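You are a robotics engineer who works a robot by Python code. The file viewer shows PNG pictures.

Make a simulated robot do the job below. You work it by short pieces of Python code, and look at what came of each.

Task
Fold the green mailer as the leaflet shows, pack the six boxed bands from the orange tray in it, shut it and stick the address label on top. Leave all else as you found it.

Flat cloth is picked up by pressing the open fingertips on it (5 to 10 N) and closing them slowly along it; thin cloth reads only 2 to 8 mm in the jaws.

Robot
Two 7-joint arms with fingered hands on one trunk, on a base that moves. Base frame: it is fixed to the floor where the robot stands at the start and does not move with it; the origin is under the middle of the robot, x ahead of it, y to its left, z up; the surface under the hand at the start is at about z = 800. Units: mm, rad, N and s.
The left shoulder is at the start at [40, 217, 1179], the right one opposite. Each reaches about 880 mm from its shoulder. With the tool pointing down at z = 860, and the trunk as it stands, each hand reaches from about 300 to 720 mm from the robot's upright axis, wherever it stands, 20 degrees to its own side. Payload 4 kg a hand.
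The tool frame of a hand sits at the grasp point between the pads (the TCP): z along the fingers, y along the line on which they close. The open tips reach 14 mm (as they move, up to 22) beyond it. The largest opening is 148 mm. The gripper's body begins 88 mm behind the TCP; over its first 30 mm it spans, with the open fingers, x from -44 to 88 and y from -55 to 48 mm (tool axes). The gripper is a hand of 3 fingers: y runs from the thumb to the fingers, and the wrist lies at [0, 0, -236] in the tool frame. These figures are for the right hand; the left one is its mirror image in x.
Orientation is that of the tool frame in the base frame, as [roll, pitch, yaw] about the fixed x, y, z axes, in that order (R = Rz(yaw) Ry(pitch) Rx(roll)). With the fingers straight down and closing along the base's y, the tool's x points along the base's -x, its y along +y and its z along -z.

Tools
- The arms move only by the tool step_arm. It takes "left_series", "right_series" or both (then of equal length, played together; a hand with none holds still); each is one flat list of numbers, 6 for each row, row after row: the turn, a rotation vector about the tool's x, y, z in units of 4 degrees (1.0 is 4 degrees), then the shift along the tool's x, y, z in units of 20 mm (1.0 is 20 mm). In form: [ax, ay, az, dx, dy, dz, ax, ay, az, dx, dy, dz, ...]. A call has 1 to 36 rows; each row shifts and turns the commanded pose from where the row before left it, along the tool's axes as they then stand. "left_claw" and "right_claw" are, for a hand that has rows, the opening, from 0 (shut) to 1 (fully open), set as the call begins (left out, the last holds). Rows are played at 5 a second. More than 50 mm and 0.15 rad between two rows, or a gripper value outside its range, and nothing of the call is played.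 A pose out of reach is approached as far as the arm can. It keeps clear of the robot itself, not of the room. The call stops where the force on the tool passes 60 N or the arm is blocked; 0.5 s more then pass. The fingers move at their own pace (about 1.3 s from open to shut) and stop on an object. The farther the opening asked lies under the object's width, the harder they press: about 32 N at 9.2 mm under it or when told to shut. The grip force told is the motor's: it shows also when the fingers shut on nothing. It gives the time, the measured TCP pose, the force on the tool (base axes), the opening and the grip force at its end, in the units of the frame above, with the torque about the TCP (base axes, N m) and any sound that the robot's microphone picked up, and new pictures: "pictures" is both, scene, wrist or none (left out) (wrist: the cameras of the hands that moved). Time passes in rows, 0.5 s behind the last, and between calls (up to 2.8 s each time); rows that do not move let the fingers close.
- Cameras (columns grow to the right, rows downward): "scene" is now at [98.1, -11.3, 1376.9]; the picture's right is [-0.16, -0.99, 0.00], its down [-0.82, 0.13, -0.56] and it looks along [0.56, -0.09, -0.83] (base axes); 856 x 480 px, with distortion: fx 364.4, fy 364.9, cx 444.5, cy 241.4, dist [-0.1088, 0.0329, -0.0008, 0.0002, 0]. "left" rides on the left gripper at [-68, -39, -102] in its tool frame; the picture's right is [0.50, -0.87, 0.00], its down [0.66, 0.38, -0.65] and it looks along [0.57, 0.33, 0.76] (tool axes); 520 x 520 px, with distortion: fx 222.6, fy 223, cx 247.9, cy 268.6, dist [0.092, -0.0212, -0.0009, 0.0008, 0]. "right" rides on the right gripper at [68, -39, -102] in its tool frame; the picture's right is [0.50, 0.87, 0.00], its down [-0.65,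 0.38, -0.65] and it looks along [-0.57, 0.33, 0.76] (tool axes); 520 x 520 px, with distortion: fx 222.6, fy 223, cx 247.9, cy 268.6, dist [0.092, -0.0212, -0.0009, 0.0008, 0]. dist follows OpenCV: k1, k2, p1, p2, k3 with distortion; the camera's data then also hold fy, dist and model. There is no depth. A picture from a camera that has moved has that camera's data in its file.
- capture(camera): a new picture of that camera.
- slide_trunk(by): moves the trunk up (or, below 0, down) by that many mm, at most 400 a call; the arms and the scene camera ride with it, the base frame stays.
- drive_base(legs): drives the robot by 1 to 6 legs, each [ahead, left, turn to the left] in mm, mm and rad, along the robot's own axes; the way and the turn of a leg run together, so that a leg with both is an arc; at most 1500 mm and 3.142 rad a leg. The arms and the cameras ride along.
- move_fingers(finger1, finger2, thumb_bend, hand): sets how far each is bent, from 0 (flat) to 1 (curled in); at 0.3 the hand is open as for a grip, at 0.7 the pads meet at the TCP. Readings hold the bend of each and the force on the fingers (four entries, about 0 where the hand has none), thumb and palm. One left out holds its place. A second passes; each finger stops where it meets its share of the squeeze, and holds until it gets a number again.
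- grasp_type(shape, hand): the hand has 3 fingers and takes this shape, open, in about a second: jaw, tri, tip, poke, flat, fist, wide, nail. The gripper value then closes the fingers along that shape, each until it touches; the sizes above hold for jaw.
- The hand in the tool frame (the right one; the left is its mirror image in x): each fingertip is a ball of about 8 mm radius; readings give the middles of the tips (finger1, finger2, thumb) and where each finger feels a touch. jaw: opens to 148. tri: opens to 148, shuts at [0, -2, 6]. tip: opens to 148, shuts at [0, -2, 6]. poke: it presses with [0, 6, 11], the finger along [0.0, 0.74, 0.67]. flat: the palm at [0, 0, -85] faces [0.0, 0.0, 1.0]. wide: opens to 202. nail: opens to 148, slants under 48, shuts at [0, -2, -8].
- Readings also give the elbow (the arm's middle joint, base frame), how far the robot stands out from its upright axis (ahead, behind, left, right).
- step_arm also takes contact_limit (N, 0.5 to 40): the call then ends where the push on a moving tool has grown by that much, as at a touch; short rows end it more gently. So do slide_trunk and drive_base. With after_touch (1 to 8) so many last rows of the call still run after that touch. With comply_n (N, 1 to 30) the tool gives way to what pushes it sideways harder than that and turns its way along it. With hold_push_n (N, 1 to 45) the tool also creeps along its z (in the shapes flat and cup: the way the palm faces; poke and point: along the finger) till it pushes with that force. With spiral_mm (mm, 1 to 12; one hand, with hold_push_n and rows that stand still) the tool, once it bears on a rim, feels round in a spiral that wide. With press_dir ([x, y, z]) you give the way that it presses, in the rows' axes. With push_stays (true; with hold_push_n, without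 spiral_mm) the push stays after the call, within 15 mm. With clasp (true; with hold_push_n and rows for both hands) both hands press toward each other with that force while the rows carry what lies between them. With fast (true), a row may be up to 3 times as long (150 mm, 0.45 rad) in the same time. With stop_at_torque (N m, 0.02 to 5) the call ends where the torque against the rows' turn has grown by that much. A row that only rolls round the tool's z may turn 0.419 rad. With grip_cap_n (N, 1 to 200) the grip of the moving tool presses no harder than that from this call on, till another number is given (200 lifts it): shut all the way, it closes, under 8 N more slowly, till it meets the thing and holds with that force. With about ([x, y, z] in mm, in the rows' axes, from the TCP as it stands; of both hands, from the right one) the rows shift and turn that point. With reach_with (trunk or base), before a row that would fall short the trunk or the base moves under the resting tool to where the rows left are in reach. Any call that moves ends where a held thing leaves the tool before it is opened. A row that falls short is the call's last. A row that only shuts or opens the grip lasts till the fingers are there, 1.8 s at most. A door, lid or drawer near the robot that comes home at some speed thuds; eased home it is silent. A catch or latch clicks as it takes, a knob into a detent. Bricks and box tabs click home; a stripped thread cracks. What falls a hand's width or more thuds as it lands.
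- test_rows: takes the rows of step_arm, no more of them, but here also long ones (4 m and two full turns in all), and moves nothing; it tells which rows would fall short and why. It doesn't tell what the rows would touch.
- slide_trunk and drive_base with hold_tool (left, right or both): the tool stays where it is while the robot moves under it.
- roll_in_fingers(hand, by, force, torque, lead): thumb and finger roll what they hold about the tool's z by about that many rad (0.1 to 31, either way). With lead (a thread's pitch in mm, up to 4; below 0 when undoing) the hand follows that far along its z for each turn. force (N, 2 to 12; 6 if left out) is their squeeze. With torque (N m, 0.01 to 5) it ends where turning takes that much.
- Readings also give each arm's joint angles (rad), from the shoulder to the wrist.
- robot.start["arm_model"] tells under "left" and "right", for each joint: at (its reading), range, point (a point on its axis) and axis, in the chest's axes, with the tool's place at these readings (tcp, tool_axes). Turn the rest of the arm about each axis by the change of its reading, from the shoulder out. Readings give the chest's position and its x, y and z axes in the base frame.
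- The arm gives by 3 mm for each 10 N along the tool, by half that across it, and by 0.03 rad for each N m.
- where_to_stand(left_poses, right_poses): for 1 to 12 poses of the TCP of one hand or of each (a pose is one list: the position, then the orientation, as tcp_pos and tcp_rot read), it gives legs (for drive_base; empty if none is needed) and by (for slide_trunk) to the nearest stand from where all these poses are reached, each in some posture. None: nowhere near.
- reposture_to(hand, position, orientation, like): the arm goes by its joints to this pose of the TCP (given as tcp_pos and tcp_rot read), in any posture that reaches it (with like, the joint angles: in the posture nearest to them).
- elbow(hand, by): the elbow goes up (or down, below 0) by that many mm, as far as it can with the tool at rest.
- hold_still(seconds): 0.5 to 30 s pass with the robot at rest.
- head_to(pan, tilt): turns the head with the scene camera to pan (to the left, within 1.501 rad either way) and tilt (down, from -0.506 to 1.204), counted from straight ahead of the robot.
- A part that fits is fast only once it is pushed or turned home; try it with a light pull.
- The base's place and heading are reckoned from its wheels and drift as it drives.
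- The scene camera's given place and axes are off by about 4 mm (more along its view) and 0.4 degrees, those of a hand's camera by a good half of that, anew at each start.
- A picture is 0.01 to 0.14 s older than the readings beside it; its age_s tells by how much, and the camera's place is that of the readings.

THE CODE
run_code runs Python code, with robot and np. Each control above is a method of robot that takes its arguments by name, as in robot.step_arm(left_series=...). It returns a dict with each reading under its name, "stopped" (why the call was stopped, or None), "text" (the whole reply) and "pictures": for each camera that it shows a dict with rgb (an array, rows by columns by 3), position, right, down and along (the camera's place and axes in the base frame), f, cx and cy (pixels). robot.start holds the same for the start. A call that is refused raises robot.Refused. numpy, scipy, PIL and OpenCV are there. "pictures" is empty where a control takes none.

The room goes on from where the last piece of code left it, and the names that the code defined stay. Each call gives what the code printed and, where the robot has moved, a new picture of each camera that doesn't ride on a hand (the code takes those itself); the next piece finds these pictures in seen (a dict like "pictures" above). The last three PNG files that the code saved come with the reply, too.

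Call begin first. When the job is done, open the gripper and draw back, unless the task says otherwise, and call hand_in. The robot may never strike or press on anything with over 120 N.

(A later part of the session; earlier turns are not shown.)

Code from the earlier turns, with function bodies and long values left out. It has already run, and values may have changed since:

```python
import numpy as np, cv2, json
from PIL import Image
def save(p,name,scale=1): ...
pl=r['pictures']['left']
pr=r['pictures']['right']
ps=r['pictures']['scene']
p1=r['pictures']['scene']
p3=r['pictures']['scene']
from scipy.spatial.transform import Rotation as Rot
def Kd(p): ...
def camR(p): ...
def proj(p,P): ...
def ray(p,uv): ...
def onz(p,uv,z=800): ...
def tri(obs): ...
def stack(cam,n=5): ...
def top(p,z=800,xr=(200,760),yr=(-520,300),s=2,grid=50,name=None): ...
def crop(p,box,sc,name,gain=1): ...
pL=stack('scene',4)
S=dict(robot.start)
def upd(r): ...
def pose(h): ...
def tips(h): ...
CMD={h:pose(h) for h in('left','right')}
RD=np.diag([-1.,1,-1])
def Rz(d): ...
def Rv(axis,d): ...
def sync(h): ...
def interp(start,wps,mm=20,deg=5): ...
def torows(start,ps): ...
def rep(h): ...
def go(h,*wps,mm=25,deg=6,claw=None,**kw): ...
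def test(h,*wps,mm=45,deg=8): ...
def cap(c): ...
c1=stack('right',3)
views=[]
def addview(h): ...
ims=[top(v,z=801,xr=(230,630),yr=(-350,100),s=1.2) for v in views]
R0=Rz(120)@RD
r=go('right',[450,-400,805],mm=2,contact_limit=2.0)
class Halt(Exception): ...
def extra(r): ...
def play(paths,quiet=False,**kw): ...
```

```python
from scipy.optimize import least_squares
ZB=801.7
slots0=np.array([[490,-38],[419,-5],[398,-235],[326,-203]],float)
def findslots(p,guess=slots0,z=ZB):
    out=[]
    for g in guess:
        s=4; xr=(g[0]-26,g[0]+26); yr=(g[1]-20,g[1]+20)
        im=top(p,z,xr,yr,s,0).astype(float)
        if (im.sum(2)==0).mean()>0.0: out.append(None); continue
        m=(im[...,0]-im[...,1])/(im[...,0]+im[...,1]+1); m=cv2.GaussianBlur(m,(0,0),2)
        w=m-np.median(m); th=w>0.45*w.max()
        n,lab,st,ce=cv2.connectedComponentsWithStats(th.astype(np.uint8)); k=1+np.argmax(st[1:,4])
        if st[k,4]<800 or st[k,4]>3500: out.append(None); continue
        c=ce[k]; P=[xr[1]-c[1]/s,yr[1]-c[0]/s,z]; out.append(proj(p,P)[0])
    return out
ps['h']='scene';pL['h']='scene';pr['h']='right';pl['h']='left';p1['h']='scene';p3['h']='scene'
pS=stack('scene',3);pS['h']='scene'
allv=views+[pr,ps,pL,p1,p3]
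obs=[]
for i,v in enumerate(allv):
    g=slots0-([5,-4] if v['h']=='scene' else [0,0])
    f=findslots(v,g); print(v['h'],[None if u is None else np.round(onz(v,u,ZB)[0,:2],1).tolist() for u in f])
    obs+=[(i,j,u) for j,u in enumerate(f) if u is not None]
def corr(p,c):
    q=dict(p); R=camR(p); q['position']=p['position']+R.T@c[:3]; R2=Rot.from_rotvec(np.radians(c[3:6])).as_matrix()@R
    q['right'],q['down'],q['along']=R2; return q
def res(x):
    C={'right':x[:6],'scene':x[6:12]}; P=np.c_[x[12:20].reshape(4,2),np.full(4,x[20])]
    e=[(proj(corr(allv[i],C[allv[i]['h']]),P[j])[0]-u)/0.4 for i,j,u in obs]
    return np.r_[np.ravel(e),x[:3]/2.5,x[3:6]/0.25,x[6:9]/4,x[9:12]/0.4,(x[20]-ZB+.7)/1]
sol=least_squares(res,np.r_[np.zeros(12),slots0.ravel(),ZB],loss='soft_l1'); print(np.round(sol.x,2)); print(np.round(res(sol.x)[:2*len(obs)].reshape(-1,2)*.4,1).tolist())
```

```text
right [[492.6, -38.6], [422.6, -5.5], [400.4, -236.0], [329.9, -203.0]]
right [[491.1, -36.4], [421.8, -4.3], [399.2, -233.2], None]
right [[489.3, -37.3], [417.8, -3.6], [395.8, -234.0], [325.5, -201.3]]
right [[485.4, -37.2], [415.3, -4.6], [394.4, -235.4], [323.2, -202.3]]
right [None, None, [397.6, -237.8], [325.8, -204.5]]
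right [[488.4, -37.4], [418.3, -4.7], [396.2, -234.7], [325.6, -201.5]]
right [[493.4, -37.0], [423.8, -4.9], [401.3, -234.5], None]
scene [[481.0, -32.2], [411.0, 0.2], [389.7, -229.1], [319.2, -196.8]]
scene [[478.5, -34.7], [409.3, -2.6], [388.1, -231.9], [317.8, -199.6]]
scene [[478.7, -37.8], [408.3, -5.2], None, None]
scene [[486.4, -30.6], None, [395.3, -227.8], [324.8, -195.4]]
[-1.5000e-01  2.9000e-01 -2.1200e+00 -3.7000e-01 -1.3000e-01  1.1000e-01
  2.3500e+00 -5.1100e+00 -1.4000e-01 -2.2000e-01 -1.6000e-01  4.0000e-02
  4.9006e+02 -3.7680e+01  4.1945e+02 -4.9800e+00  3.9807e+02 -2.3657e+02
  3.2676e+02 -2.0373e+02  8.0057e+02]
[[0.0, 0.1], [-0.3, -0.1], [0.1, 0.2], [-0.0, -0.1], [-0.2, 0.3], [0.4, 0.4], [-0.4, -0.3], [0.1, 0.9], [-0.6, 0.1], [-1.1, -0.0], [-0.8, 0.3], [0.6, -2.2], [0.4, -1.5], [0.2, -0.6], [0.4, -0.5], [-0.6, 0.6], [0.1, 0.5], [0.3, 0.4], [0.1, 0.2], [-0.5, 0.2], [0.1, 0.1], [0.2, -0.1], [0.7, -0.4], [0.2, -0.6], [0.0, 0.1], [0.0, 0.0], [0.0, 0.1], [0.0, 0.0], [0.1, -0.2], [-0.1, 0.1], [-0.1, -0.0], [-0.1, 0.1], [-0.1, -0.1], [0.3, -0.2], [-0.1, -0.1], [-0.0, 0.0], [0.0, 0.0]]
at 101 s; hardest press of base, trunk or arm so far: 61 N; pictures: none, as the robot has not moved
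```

```python
CAL={'right':sol.x[:6],'scene':sol.x[6:12],'left':np.zeros(6)}
def cap(c,n=1):
    p=stack(c,n); q=corr(p,CAL[c]); q['raw']=p; q['h']=c; return q
BX=dict(o=np.array([408.6,-120.7,800.]),yaw=-24.9)
def W(a,b,z=0): return BX['o']+Rz(BX['yaw'])@np.array([a,b,z],float)
def B(P): return (np.array(P,float)-BX['o'])@Rz(BX['yaw'])
def topB(p,z=1.5,ar=(-170,390),br=(-290,290),s=2.5,grid=20,name=None,gain=1.4):
    xs=np.arange(ar[1],ar[0],-1/s); ys=np.arange(br[1],br[0],-1/s)
    Y,X=np.meshgrid(ys,xs); P=BX['o']+np.c_[X.ravel(),Y.ravel(),np.full(X.size,z)]@Rz(BX['yaw']).T
    uv=proj(p,P).astype(np.float32)
    im=cv2.remap(p['rgb'],uv[:,0].reshape(X.shape),uv[:,1].reshape(X.shape),cv2.INTER_CUBIC)
    im=np.clip(im*float(gain),0,255).astype(np.uint8)
    if grid:
        for x in range(int(np.ceil(ar[0]/grid))*grid,ar[1],grid):
            for y in range(int(np.ceil(br[0]/grid))*grid,br[1],grid):
                cv2.drawMarker(im,(int((br[1]-y)*s),int((ar[1]-x)*s)),(255,255,0),cv2.MARKER_CROSS,3,1)
            cv2.putText(im,str(x),(0,int((ar[1]-x)*s)+4),0,.4,(255,255,0),1)
        for y in range(int(np.ceil(br[0]/grid))*grid,br[1],grid): cv2.putText(im,str(y),(int((br[1]-y)*s)-12,12),0,.4,(255,255,0),1)
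    if name: Image.fromarray(im).save(name)
    return im
topB(corr(views[0],CAL['right']),name='a.png')
topB(corr(views[2],CAL['right']),ar=(-170,170),name='b.png')
AM=robot.start['arm_model']
def chest():
    return np.array(S['chest position'],float),np.array(S['chest axes'],float).T
def fk(h,q,ch=None):
    m=AM[h]; R=np.eye(3); t=np.zeros(3); pts=[];axs=[]
    for i in range(7):
        a=np.array(m['axis'][i]);a=a/np.linalg.norm(a); p=np.array(m['point'][i])
        pts.append(R@p+t); axs.append(R@a)
        Ri=Rot.from_rotvec(a*(q[i]-m['at'][i])).as_matrix(); t=t+R@(p-Ri@p); R=R@Ri
    c,C=ch or chest()
    return c+C@(R@np.array(m['tcp'])+t), C@R@np.array(m['tool_axes']).T, c+np.array(pts)@C.T, np.array(axs)@C.T
for h in('left','right'):
    p,R,pts,ax=fk(h,S[h+'_joint angles']); print(p.round(1),S[h+'_tcp_pos'],np.degrees(Rot.from_matrix(R.T@pose(h)[1]).as_rotvec()).round(2),pts.round(0),S[h+'_elbow'])
```

```text
[ 540.6  200.6 1032.7] [546.8, 200.6, 1027.9] [-0.06  0.21  0.04] [[  39.  147. 1180.]
 [  39.  217. 1180.]
 [ 127.  280. 1200.]
 [ 348.  402. 1247.]
 [ 425.  350. 1257.]
 [ 540.  201. 1268.]
 [ 540.  201. 1213.]] [349.3, 401.0, 1243.6]
[ 423.4 -139.6  903.8] [428.2, -140.7, 899.2] [-0.36 -0.19  0.05] [[  39. -146. 1180.]
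 [  39. -216. 1180.]
 [ 127. -281. 1179.]
 [ 351. -408. 1173.]
 [ 394. -326. 1161.]
 [ 422. -140. 1140.]
 [ 423. -140. 1085.]] [350.5, -409.5, 1170.8]
at 101 s; hardest press of base, trunk or arm so far: 61 N; pictures: a.png, b.png
```

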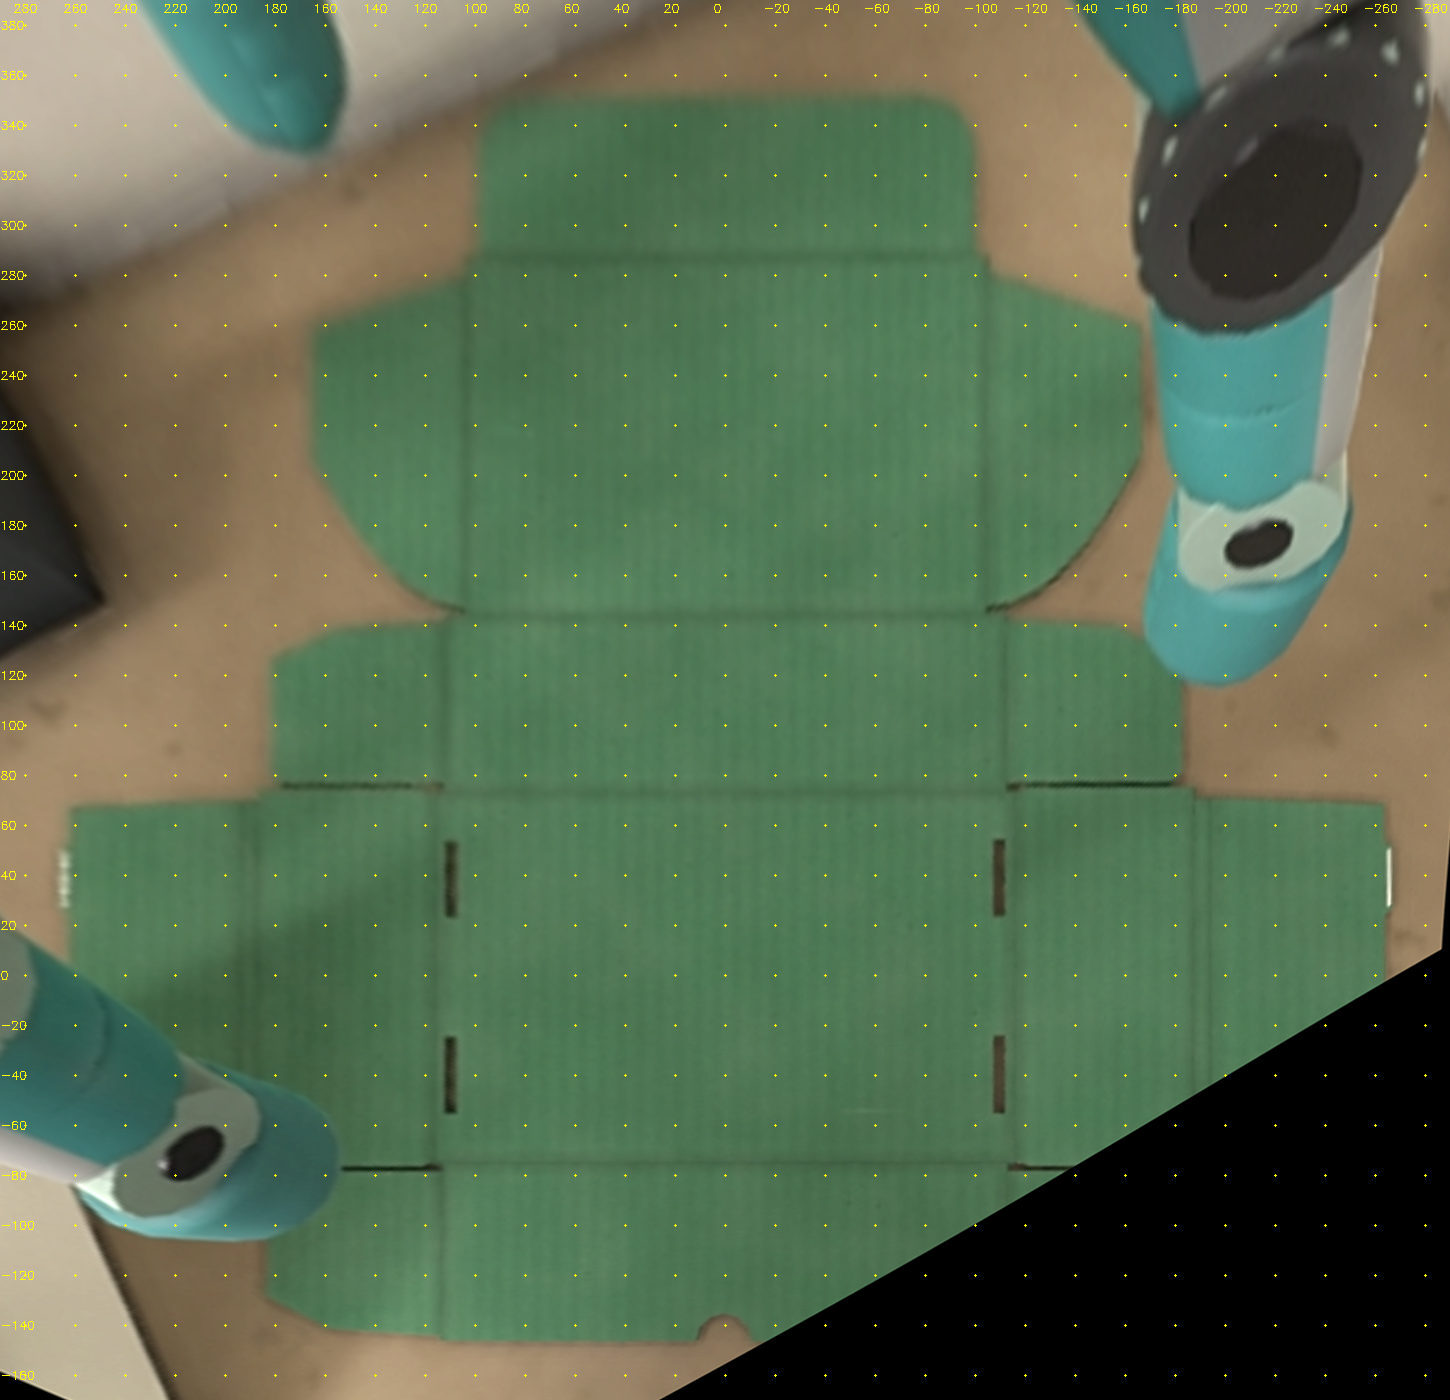

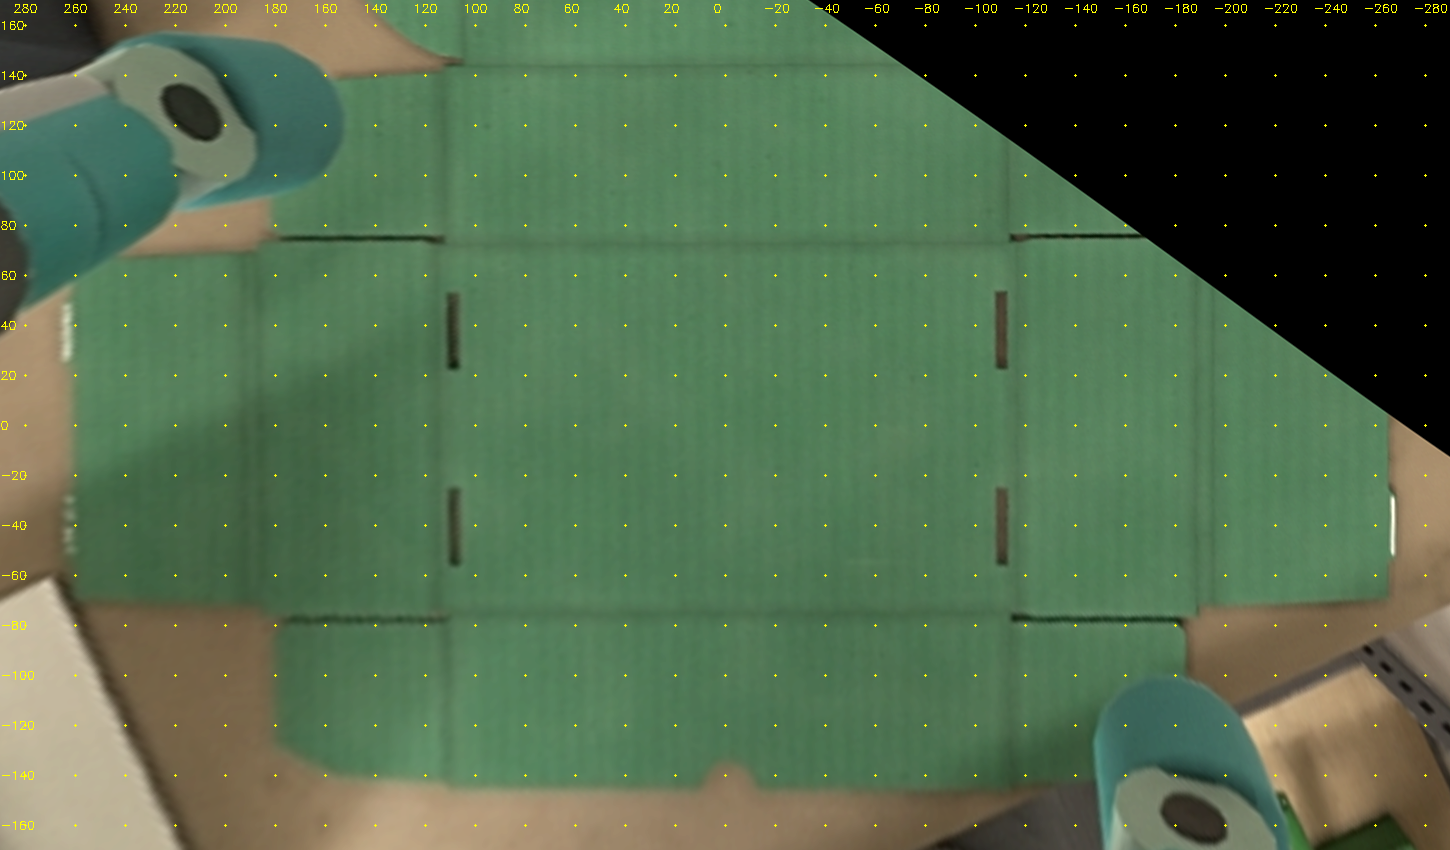

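```python
def post():
    for h in('left','right'): print(h,S[h+'_tcp_pos'],'elb',S[h+'_elbow'],S[h+'_joint angles'])
    print(S['stands out'],S['trunk travel left (down, up)'],S['robot x, y, heading'])
r=upd(robot.slide_trunk(by=100)); extra(r); post()
r=upd(robot.elbow(hand='right',by=150)); extra(r); post()
r=upd(robot.elbow(hand='left',by=120)); extra(r); post()
sync('left');sync('right')
go('right',[430,-140,880],mm=20); post()
go('right',[480,-100,880],[400,-150,880],[430,-140,880],mm=20); post()
```

```text
left [546.1, 201.4, 1127.7] elb [348.3, 405.2, 1345.6] [1.792, 0.616, -1.646, 1.532, -2.054, 1.995, -1.314]
right [429.7, -140.0, 998.9] elb [349.8, -408.7, 1271.9] [1.562, 0.634, -1.698, 2.046, -2.18, 1.747, 0.353]
[642.0, 276.0, 473.0, 475.0] [-450.0, 56.0] [-4.3, 1.6, -0.005]
left [547.1, 200.8, 1129.9] elb [347.3, 404.0, 1345.2] [1.782, 0.616, -1.635, 1.534, -2.065, 2.0, -1.314]
right [430.4, -139.2, 1000.9] elb [351.9, -334.7, 1424.4] [2.061, 0.393, -2.423, 2.046, -1.635, 0.949, 0.6]
[641.0, 276.0, 474.0, 411.0] [-450.0, 56.0] [-4.3, 1.7, -0.005]
left [546.9, 199.2, 1129.0] elb [326.6, 351.8, 1465.1] [2.21, 0.435, -2.407, 1.532, -1.3, 1.358, -1.25]
right [429.1, -141.9, 1000.2] elb [354.1, -341.3, 1421.8] [2.065, 0.394, -2.419, 2.046, -1.632, 0.955, 0.595]
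[641.0, 276.0, 432.0, 414.0] [-450.0, 56.0] [-4.3, 1.6, -0.005]
r t=108.3 p=[ 430.2 -139.9  879.9] err=[ 0.2  0.1 -0.1] 0.1deg F=[0.4, 0.7, 0.0] ff=[0.1, 0.0, 0.0, 0.0, 0.0, 0.1] w=15.2 elb=[377.6, -359.9, 1282.9]
left [546.3, 200.5, 1128.7] elb [327.0, 352.1, 1464.7] [2.21, 0.435, -2.405, 1.532, -1.302, 1.36, -1.25]
right [430.2, -139.9, 879.9] elb [377.6, -359.9, 1282.9] [1.641, 0.464, -2.246, 1.916, -2.053, 1.105, 0.667]
[642.0, 276.0, 433.0, 434.0] [-450.0, 56.0] [-4.3, 1.6, -0.005]
r t=110.9 p=[ 430.9 -139.3  880.3] err=[0.9 0.7 0.3] 0.1deg F=[-0.4, 0.1, -0.3] ff=[0.0, 0.0, 0.1, 0.1, 0.0, 0.0] w=15.2 elb=[374.0, -362.9, 1277.5]
left [546.7, 200.8, 1128.3] elb [325.9, 348.6, 1468.0] [2.217, 0.426, -2.424, 1.532, -1.281, 1.344, -1.253]
right [430.9, -139.3, 880.3] elb [374.0, -362.9, 1277.5] [1.618, 0.48, -2.206, 1.918, -2.077, 1.147, 0.646]
[642.0, 276.0, 430.0, 438.0] [-450.0, 56.0] [-4.3, 1.7, -0.005]
at 111 s; hardest press of base, trunk or arm so far: 61 N; pictures: scene
```

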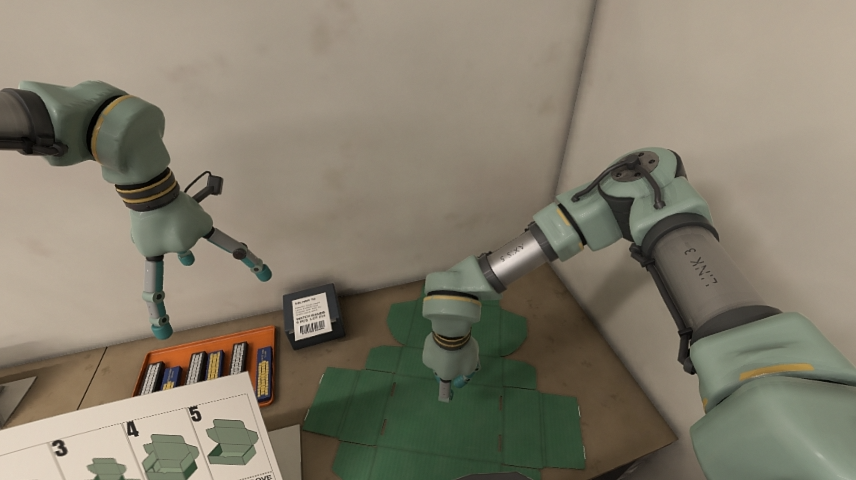

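```python
r=upd(robot.head_to(pan=-1.5,tilt=0.55)); q1=cap('scene'); save(q1,'a.png',1.5)
r=upd(robot.head_to(pan=-1.5,tilt=1.1)); q2=cap('scene'); save(q2,'b.png',1.5)
r=upd(robot.head_to(pan=1.5,tilt=1.1))
```

```text
at 117 s; hardest press of base, trunk or arm so far: 61 N; pictures: scene, a.png, b.png
```

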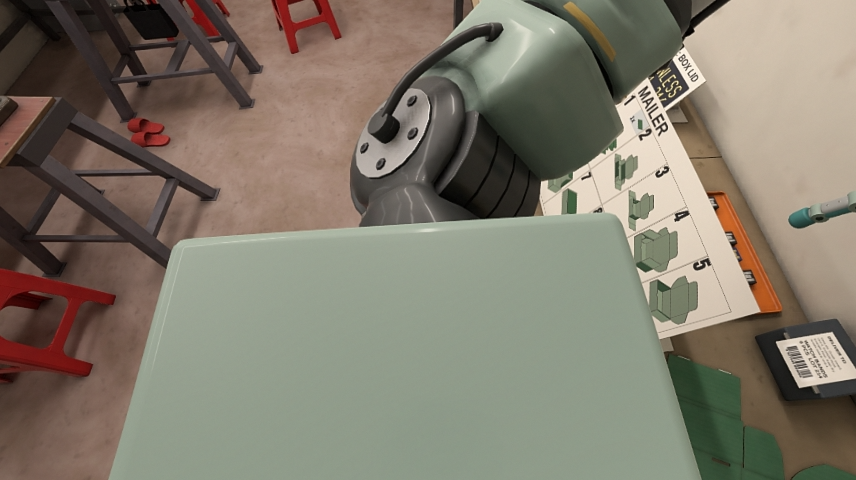

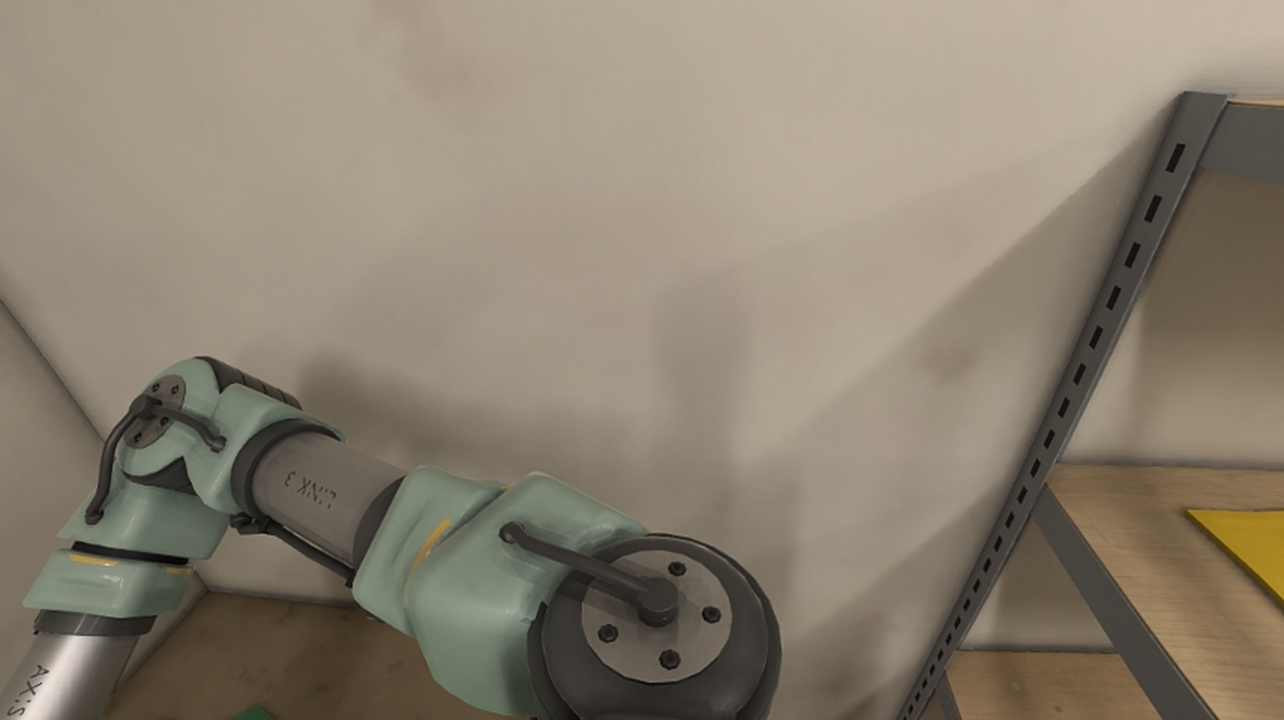

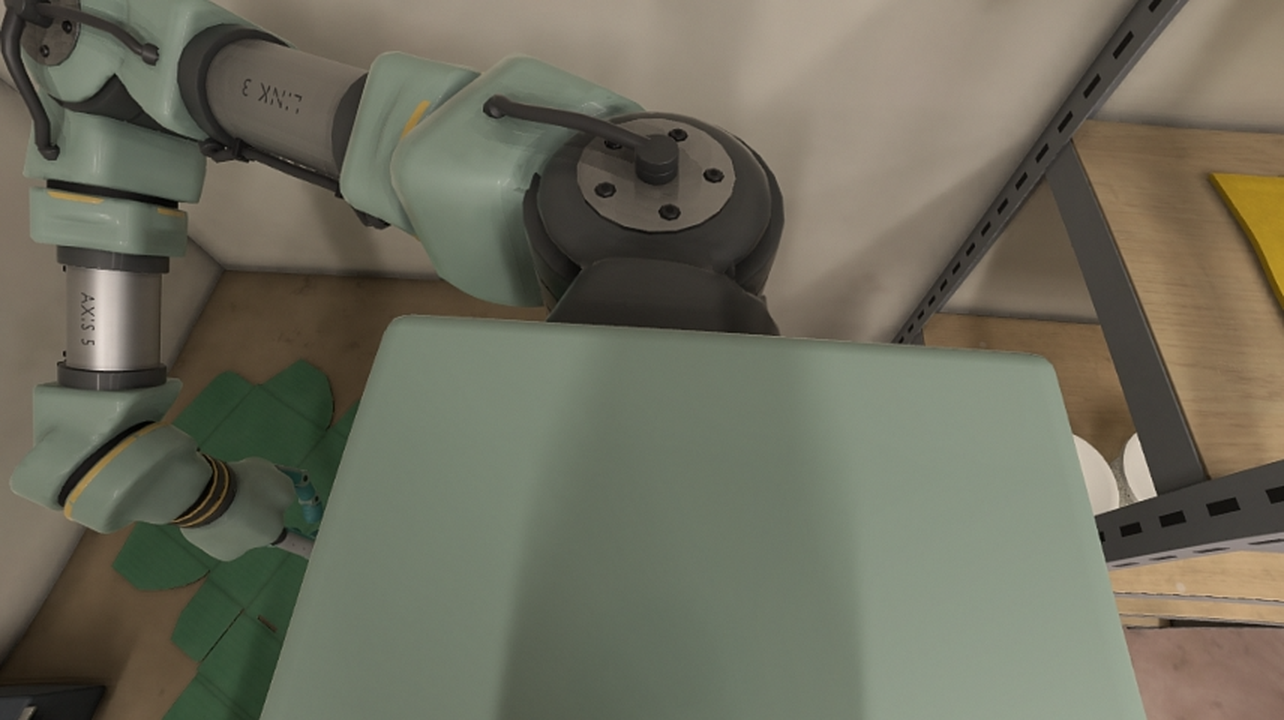

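```python
def ony(p,uv,y):
    v=ray(p,uv); t=(y-p['position'][1])/v[:,1]; return p['position']+v*t[:,None]
print(tri([(q1,(1187/1.5,510/1.5)),(q2,(1211/1.5,174/1.5))]))
print(ony(q1,[(1185/1.5,95/1.5),(1055/1.5,463/1.5),(960/1.5,650/1.5)],-530))
z=ony(q1,[(1055/1.5,463/1.5)],-535)[0,2]
print(z,onz(q2,[(1075/1.5,140/1.5),(1207/1.5,482/1.5)],z))
print(onz(q2,[(225/1.5,270/1.5),(430/1.5,280/1.5)],800))
```

```text
(array([-451.55678154, -469.55955431, 1144.17157961]), [array([-0.7, -0.1]), array([0.8, 0.1])])
[[-317.24324939 -530.         1496.34059258]
 [-350.41982951 -530.         1146.86434849]
 [-356.76550529 -530.          798.27167622]]
1142.6207360766764 [[-329.88094027 -502.03810628 1142.62073608]
 [-325.42074508 -175.31870272 1142.62073608]]
[[ 772.71152148 -529.42074973  800.        ]
 [ 419.5042351  -529.66134399  800.        ]]
at 117 s; hardest press of base, trunk or arm so far: 61 N; pictures: none, as the robot has not moved
```

```python
go('right',[430,-140,930])
r=upd(robot.head_to(pan=0,tilt=0.95))
r=upd(robot.drive_base(legs=[[0,75,0]])); extra(r); post(); assert not r['stopped']
r=upd(robot.drive_base(legs=[[0,0,-0.43]])); extra(r); post(); assert not r['stopped']
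r=upd(robot.drive_base(legs=[[-45,0,0]])); extra(r); post(); assert not r['stopped']
sync('left');sync('right')
pS=cap('scene',3); topB(pS,name='a.png')
```

```text
r t=118.0 p=[ 429.3 -138.9  931.2] err=[-0.7  1.1  1.2] 0.0deg F=[-0.2, -0.4, -0.6] ff=[0.1, 0.1, 0.0, 0.0, 0.1, 0.0] w=15.2 elb=[369.1, -373.2, 1313.0]
left [546.5, 275.7, 1130.0] elb [325.1, 421.2, 1468.1] [2.217, 0.426, -2.424, 1.532, -1.281, 1.344, -1.253]
right [428.9, -64.9, 930.3] elb [371.1, -297.3, 1314.5] [1.721, 0.508, -2.173, 1.99, -2.007, 1.216, 0.611]
[642.0, 276.0, 429.0, 448.0] [-450.0, 56.0] [1.5, 77.7, 0.001]
  >> the trunk leant on something, up to 13 N | stopped in leg 1: the robot was blocked (the scanner: something stands in the base's way); the commanded pose is now the measured one
left [578.0, 143.2, 1129.0] elb [399.1, 339.0, 1465.6] [2.215, 0.424, -2.424, 1.527, -1.281, 1.346, -1.257]
right [384.6, -160.5, 929.4] elb [271.5, -373.9, 1312.2] [1.721, 0.506, -2.173, 1.986, -2.004, 1.215, 0.607]
[641.0, 276.0, 429.0, 447.0] [-450.0, 56.0] [2.0, 75.0, -0.228]
Traceback (most recent call last):
  File "code15", line 5, in <module>
    r=upd(robot.drive_base(legs=[[0,0,-0.43]])); extra(r); post(); assert not r['stopped']
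                                                                          ^^^^^^^^^^^^^^^^
AssertionError
at 128 s; hardest press of base, trunk or arm so far: 61 N; pictures: scene
```

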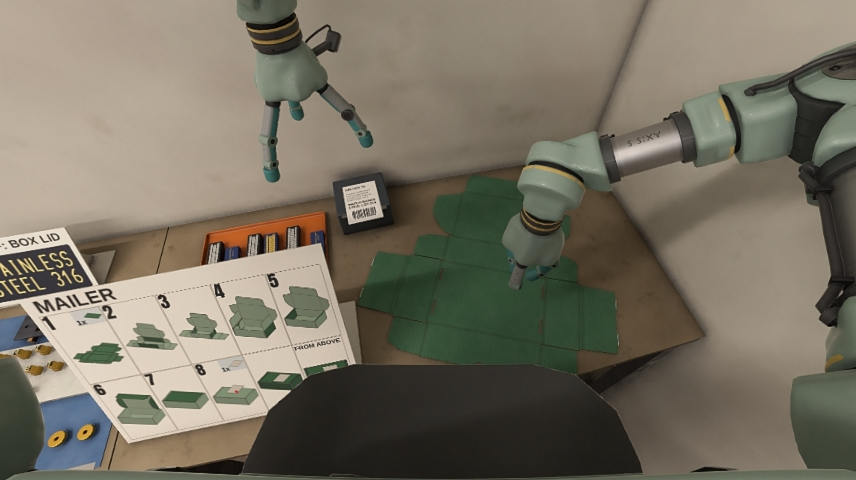

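```python
r=upd(robot.drive_base(legs=[[-60,0,0]])); extra(r); post(); assert not r['stopped']
r=upd(robot.drive_base(legs=[[0,0,-0.19]])); extra(r); post(); assert not r['stopped']
sync('left');sync('right')
pS=cap('scene',3); topB(pS,name='a.png')
```

```text
>> the trunk leant on something, up to 9 N
left [519.1, 158.8, 1129.3] elb [336.8, 349.4, 1464.1] [2.213, 0.424, -2.424, 1.527, -1.279, 1.346, -1.258]
right [325.5, -146.1, 929.3] elb [217.4, -358.5, 1313.2] [1.719, 0.506, -2.173, 1.983, -2.004, 1.215, 0.607]
[642.0, 276.0, 429.0, 447.0] [-450.0, 56.0] [-59.2, 87.5, -0.234]
left [520.5, 47.3, 1128.1] elb [381.3, 271.7, 1468.5] [2.218, 0.428, -2.424, 1.536, -1.281, 1.344, -1.251]
right [276.0, -215.1, 929.5] elb [124.6, -404.3, 1311.8] [1.721, 0.506, -2.173, 1.99, -2.007, 1.216, 0.613]
[641.0, 276.0, 429.0, 448.0] [-450.0, 56.0] [-61.0, 89.8, -0.426]
at 131 s; hardest press of base, trunk or arm so far: 61 N; pictures: scene, a.png
```

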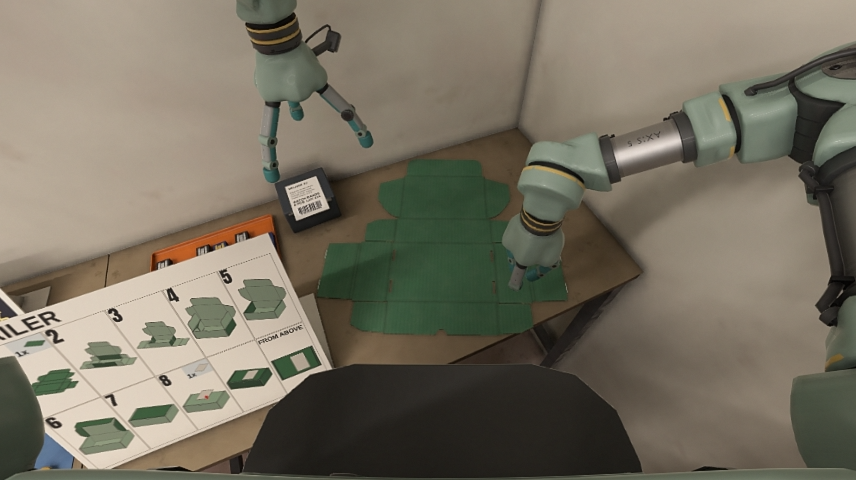

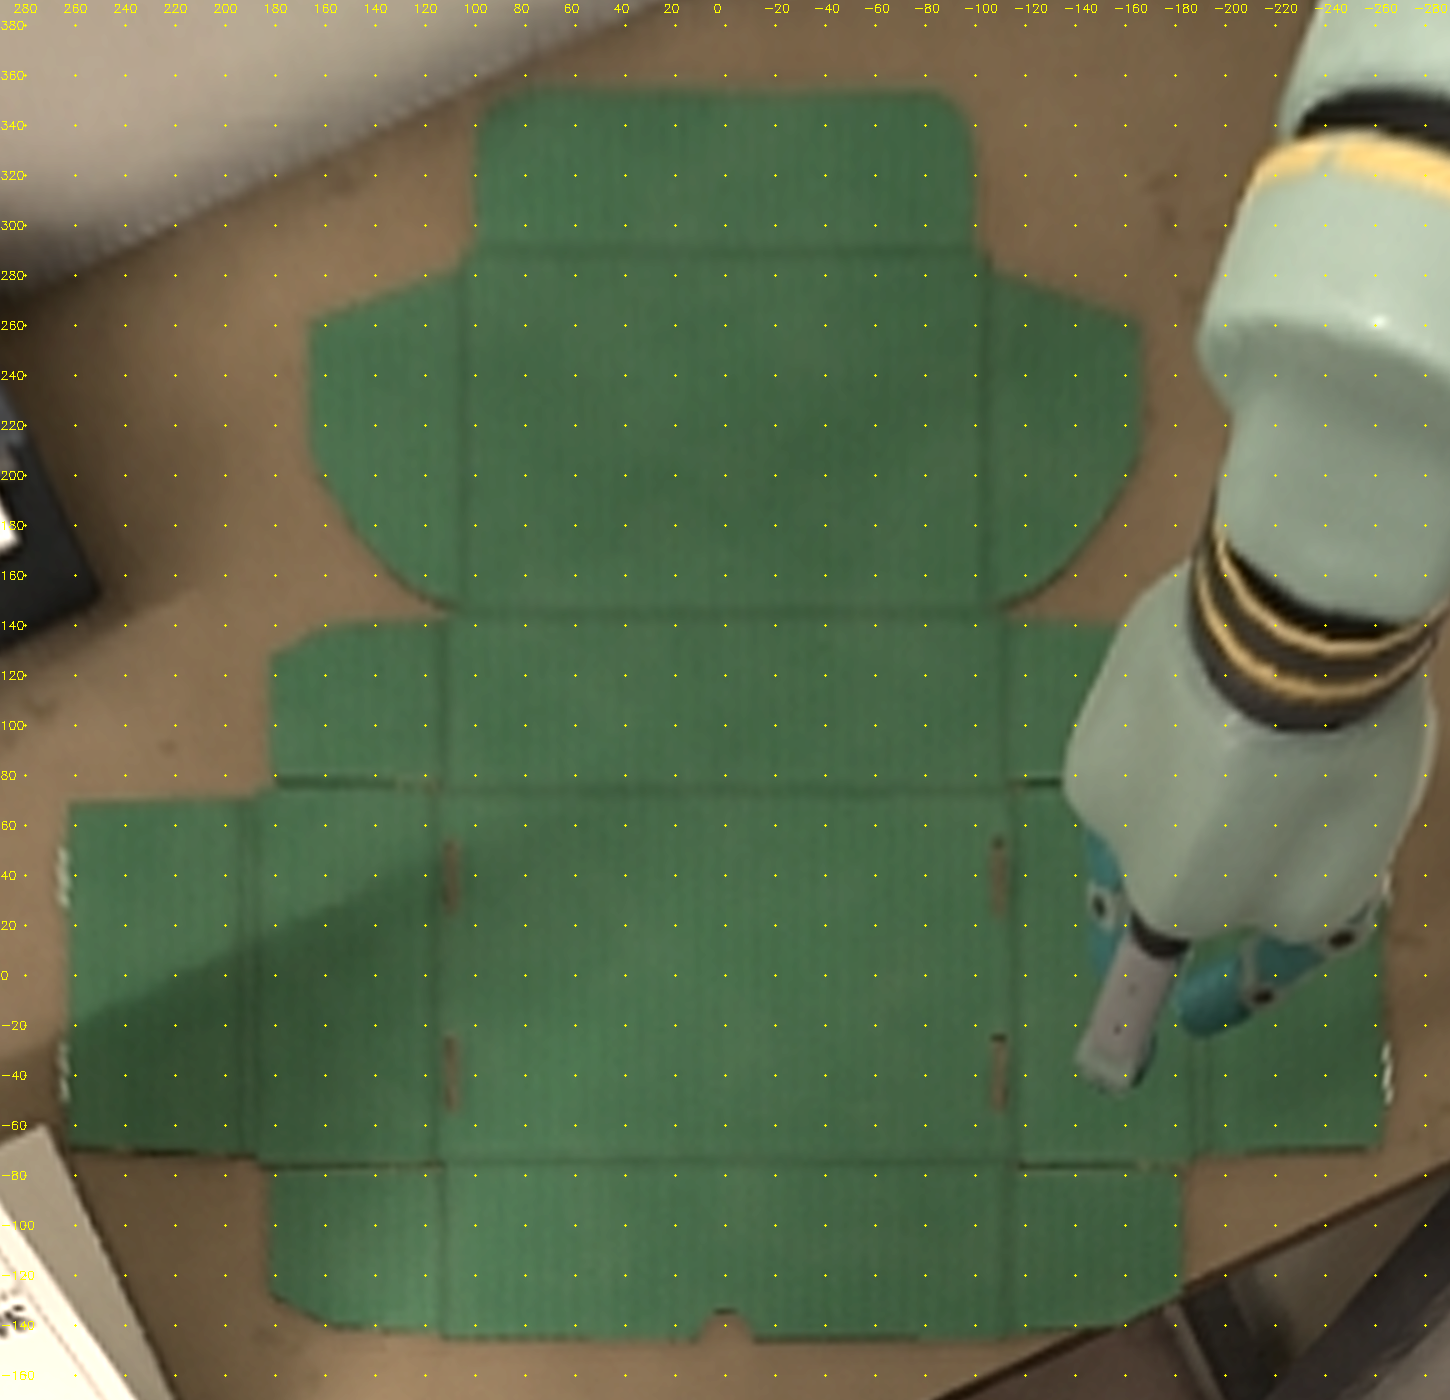

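```python
ct=dict(position=np.array([68,-39,-102.]),right=[.5,.866,0],down=[-.654,.378,-.655],along=[-.567,.327,.756],f=222.6,fy=223,cx=247.9,cy=268.6,dist=pr['dist']); ct=corr(ct,CAL['right'])
def onx(p,uv,x):
    v=ray(p,uv); t=(x-p['position'][0])/v[:,0]; return p['position']+v*t[:,None]
for n,uv in dict(open=[(67,250),(82,191)],shut=[(158,266),(226,252)],nail3=[(80,255),(156,223)],nail0=[(135,257),(206,244)]).items(): print(n,onx(ct,uv,10).round(1).tolist())
def RB(yaw=0,ta=0,tb=0):
    # tool down, yaw rel. to box; ta: wrist leans toward +a, tb: wrist leans toward +b
    t=np.hypot(ta,tb); T=np.eye(3) if t==0 else Rv([-tb,ta,0],t)
    return Rz(BX['yaw'])@T@Rz(yaw)@RD
def ik(h,q,p,R,ch=None):
    q=np.array(q,float); rg=np.array(AM[h]['range'])
    for it in range(30):
        p0,R0,pts,ax=fk(h,q,ch); e=np.r_[(p-p0)/300,Rot.from_matrix(R@R0.T).as_rotvec()]
        if np.linalg.norm(e)<2e-3: break
        J=np.vstack([np.cross(ax,p0-pts).T/300,ax.T])
        w=np.ones(7)
        for k in range(3):
            Jw=J*w; dq=w*(Jw.T@np.linalg.solve(Jw@Jw.T+1e-4*np.eye(6),e))
            bad=((q+dq>rg[:,1]-.12)&(dq>0))|((q+dq<rg[:,0]+.12)&(dq<0))
            if not (bad&(w>0.01)).any(): break
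            w[bad]=0.001
        q=q+dq*min(1,0.3/np.abs(dq).max())
    return q,np.linalg.norm(e)
def spheres(h,q,p,R,ch=None):
    _,_,pts,ax=fk(h,q,ch); o=[]
    for t in np.linspace(0,1,6): o.append((*(pts[1]+(pts[3]-pts[1])*t),62))
    for t in np.linspace(0,1,7): o.append((*(pts[4]+(pts[5]-pts[4])*t),52))
    o.append((*pts[5],68))
    for z,r_ in[(-190,48),(-150,42),(-112,52)]: o.append((*(p+R@[0,0,z]),r_))
    o.append((*(p+R@[76 if h=='right' else -76,-44,-112]),22))
    return np.array(o)
LG=np.array([[275+133*t,y,803+268*t] for t in np.linspace(0,1,12) for y in np.linspace(148,570,18)]+[[275+x,y,803+z] for y in (235,490) for x,z in[(100,150),(140,90),(180,20)]])
DG=np.array([[x,y,z] for x in(645,700,760) for y in(42,100,160) for z in(850,895)],float)
def clear(s):
    c,r_=s[:,:3],s[:,3]
    return dict(rwall=(c[:,1]+540-r_).min(),bwall=(775-c[:,0]-r_).min(),leaf=(np.linalg.norm(c[:,None]-LG,axis=2)-r_[:,None]).min(),disp=(np.linalg.norm(c[:,None]-DG,axis=2)-r_[:,None]).min(),table=np.where(c[:,0]+r_>215,c[:,2]-800-r_,999).min(),rack=(c[:,0]+315-r_+np.maximum(0,c[:,1]+100)).min())
def check(paths,verbose=True):
    n=max(len(v) for v in paths.values()); q={h:np.array(S[h+'_joint angles']) for h in CMD}; out={}
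    sp={h:spheres(h,q[h],*CMD[h]) for h in CMD}
    for i in range(n):
        for h,v in paths.items():
            p,R=v[min(i,len(v)-1)]; q[h],e=ik(h,q[h],p,R); sp[h]=spheres(h,q[h],p,R)
            c=clear(sp[h]); c['ik']=50-e*2000
            for k,x in c.items():
                if x<out.get(h[0]+k,(999,))[0]: out[h[0]+k]=(round(float(x)),i)
        a,b=sp['left'],sp['right']; x=(np.linalg.norm(a[:,None,:3]-b[None,:,:3],axis=2)-a[:,3:]-b[:,3]).min()
        if x<out.get('arms',(999,))[0]: out['arms']=(round(float(x)),i)
    low={k:v for k,v in out.items() if v[0]<40}
    if verbose and low: print('  clear:',low)
    return out,q
_play=play
def play(paths,quiet=False,margin=10,**kw):
    out,q=check(paths,not quiet)
    bad={k:v for k,v in out.items() if v[0]<(margin if k!='arms' else margin-20)}
    if bad: raise Halt(f'predicted clearance {bad}')
    return _play(paths,quiet=quiet,**kw)
print(check({'right':[CMD['right']],'left':[CMD['left']]})[0])
```

```text
open [[10.0, -64.3, -50.7], [10.0, -74.6, -21.8]]
shut [[10.0, -41.4, -43.9], [10.0, -17.3, -19.1]]
nail3 [[10.0, -61.1, -50.8], [10.0, -49.1, -21.0]]
nail0 [[10.0, -49.0, -43.7], [10.0, -27.3, -19.9]]
{'rrwall': (75, 0), 'rbwall': (425, 0), 'rleaf': (326, 0), 'rdisp': (421, 0), 'rtable': (189, 0), 'rrack': (142, 0), 'rik': (50, 0), 'lrwall': (494, 0), 'lbwall': (181, 0), 'lleaf': (175, 0), 'ldisp': (315, 0), 'ltable': (388, 0), 'lrack': (688, 0), 'lik': (50, 0), 'arms': (246, 0)}
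at 131 s; hardest press of base, trunk or arm so far: 61 N; pictures: none, as the robot has not moved
```

```python
go('right',(W(-60,-60,130),RB(90)))
r=upd(robot.grasp_type(shape='nail',hand='right'))
r=upd(robot.step_arm(right_series=[0]*6*8,right_claw=0.3))
p=cap('right',5); crop(p,(130,190,370,370),6,'a.png',1.5)
p=cap('scene',5); c=proj(p,pose('right')[0])[0].astype(int); crop(p,(c[0]-60,c[1]-60,c[0]+60,c[1]+30),10,'b.png',1.5)
print(S['right_fingertips'])
```

```text
r t=132.8 p=[ 327.7 -147.1  931. ] err=[-1.2  2.8  1. ] 0.4deg F=[0.3, -0.5, 0.8] ff=[0.0, 0.0, 0.1, 0.0, 0.1, 0.0] w=15.2 elb=[174.8, -352.1, 1289.5]
[[26.1, 15.2, -8.4], [-26.4, 15.0, -7.8], [-0.1, -30.4, -7.8]]
at 138 s; hardest press of base, trunk or arm so far: 61 N; pictures: scene, a.png, b.png
```

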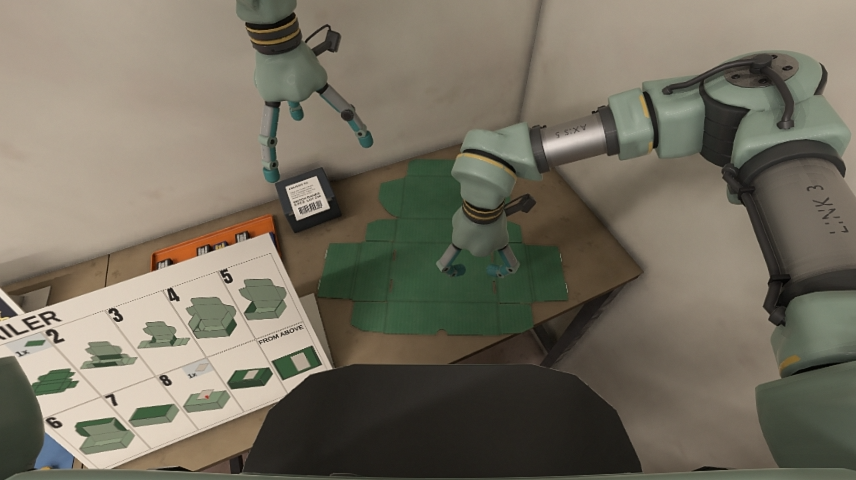

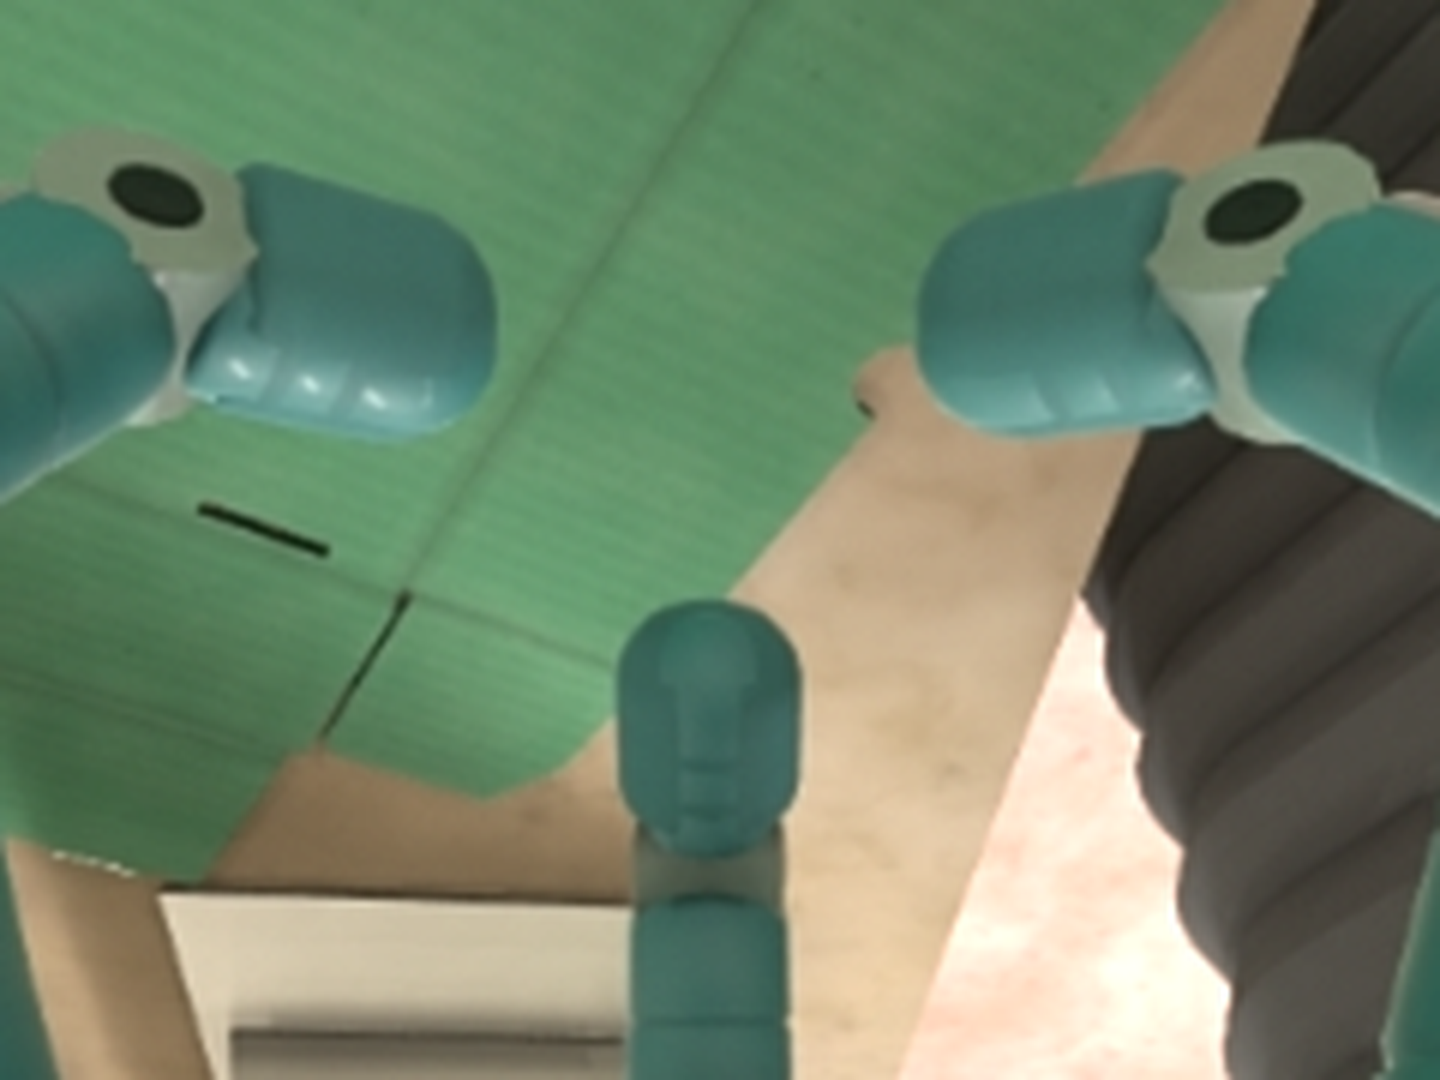

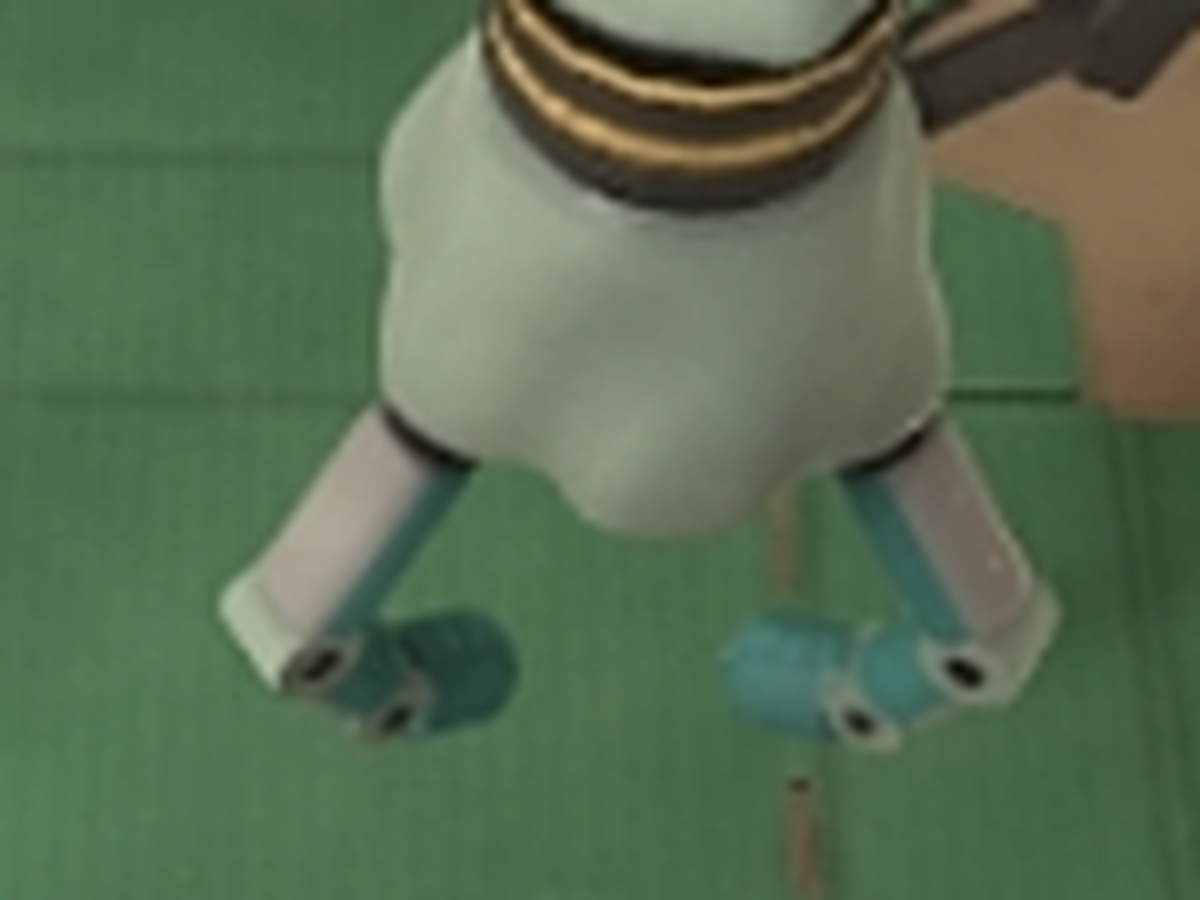

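```python
go('right',(W(-30,-40,25),RB(30)))
r=go('right',W(-30,-40,-5),mm=1.5,contact_limit=3)
print(S['right_touch'],S['right_fingertips']); print(B(tips('right')).round(1))
r=upd(robot.step_arm(right_series=[0]*6*5,hold_push_n=5)); extra(r); rep('right')
print(S['right_touch'],S['right_fingertips']); print(B(tips('right')).round(1))
sync('right'); go('right',W(-30,-40,40))
```

```text
r t=140.0 p=[ 364.5 -143.1  827.1] err=[-0.   1.3  2.1] 0.3deg F=[0.5, -0.5, 0.4] ff=[0.0, 0.0, 0.0, 0.0, 0.1, 0.0] w=46.4 elb=[184.0, -322.1, 1186.7]
  >> stopped in row 19 (right hand): the force on the tool changed by as much as was asked; the commanded pose now lies on the row's line, as far along as the tool got
r t=144.3 p=[ 364.1 -143.3  802.7] err=[0. 0. 0.] 0.0deg F=[0.7, 0.1, 2.3] ff=[1.1, 0.4, 0.0, 0.1, 0.0, 0.0] w=46.8 elb=[181.7, -314.9, 1169.7]
[[21.2, 14.4, -0.3], [-20.2, 16.0, 0.2], None] [[26.1, 15.2, -8.4], [-26.4, 15.0, -7.8], [-0.1, -30.4, -7.8]]
[[-61.1 -39.1  11. ]
 [-15.5 -13.   10.4]
 [-15.6 -65.5  10.6]]
r t=145.4 p=[ 364.4 -143.7  802.7] err=[ 0.3 -0.4  0. ] 0.1deg F=[-0.5, 0.7, 5.7] ff=[3.1, 2.5, 0.0, 0.0, 0.0, 0.0] w=46.8 elb=[181.7, -314.9, 1169.7]
[[21.3, 12.6, 0.4], [-21.7, 12.8, 0.2], None] [[26.1, 15.2, -8.4], [-26.4, 15.0, -7.8], [-0.1, -30.4, -7.8]]
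[[-60.6 -39.4  11. ]
 [-15.1 -13.3  10.5]
 [-15.1 -65.7  10.6]]
r t=146.4 p=[ 363.4 -144.6  837.4] err=[-1.1 -0.2 -2.6] 0.1deg F=[-0.1, -0.2, -0.3] ff=[0.0, 0.0, 0.0, 0.1, 0.0, 0.0] w=47.0 elb=[183.5, -325.0, 1196.3]
at 146 s; hardest press of base, trunk or arm so far: 61 N; pictures: scene
```

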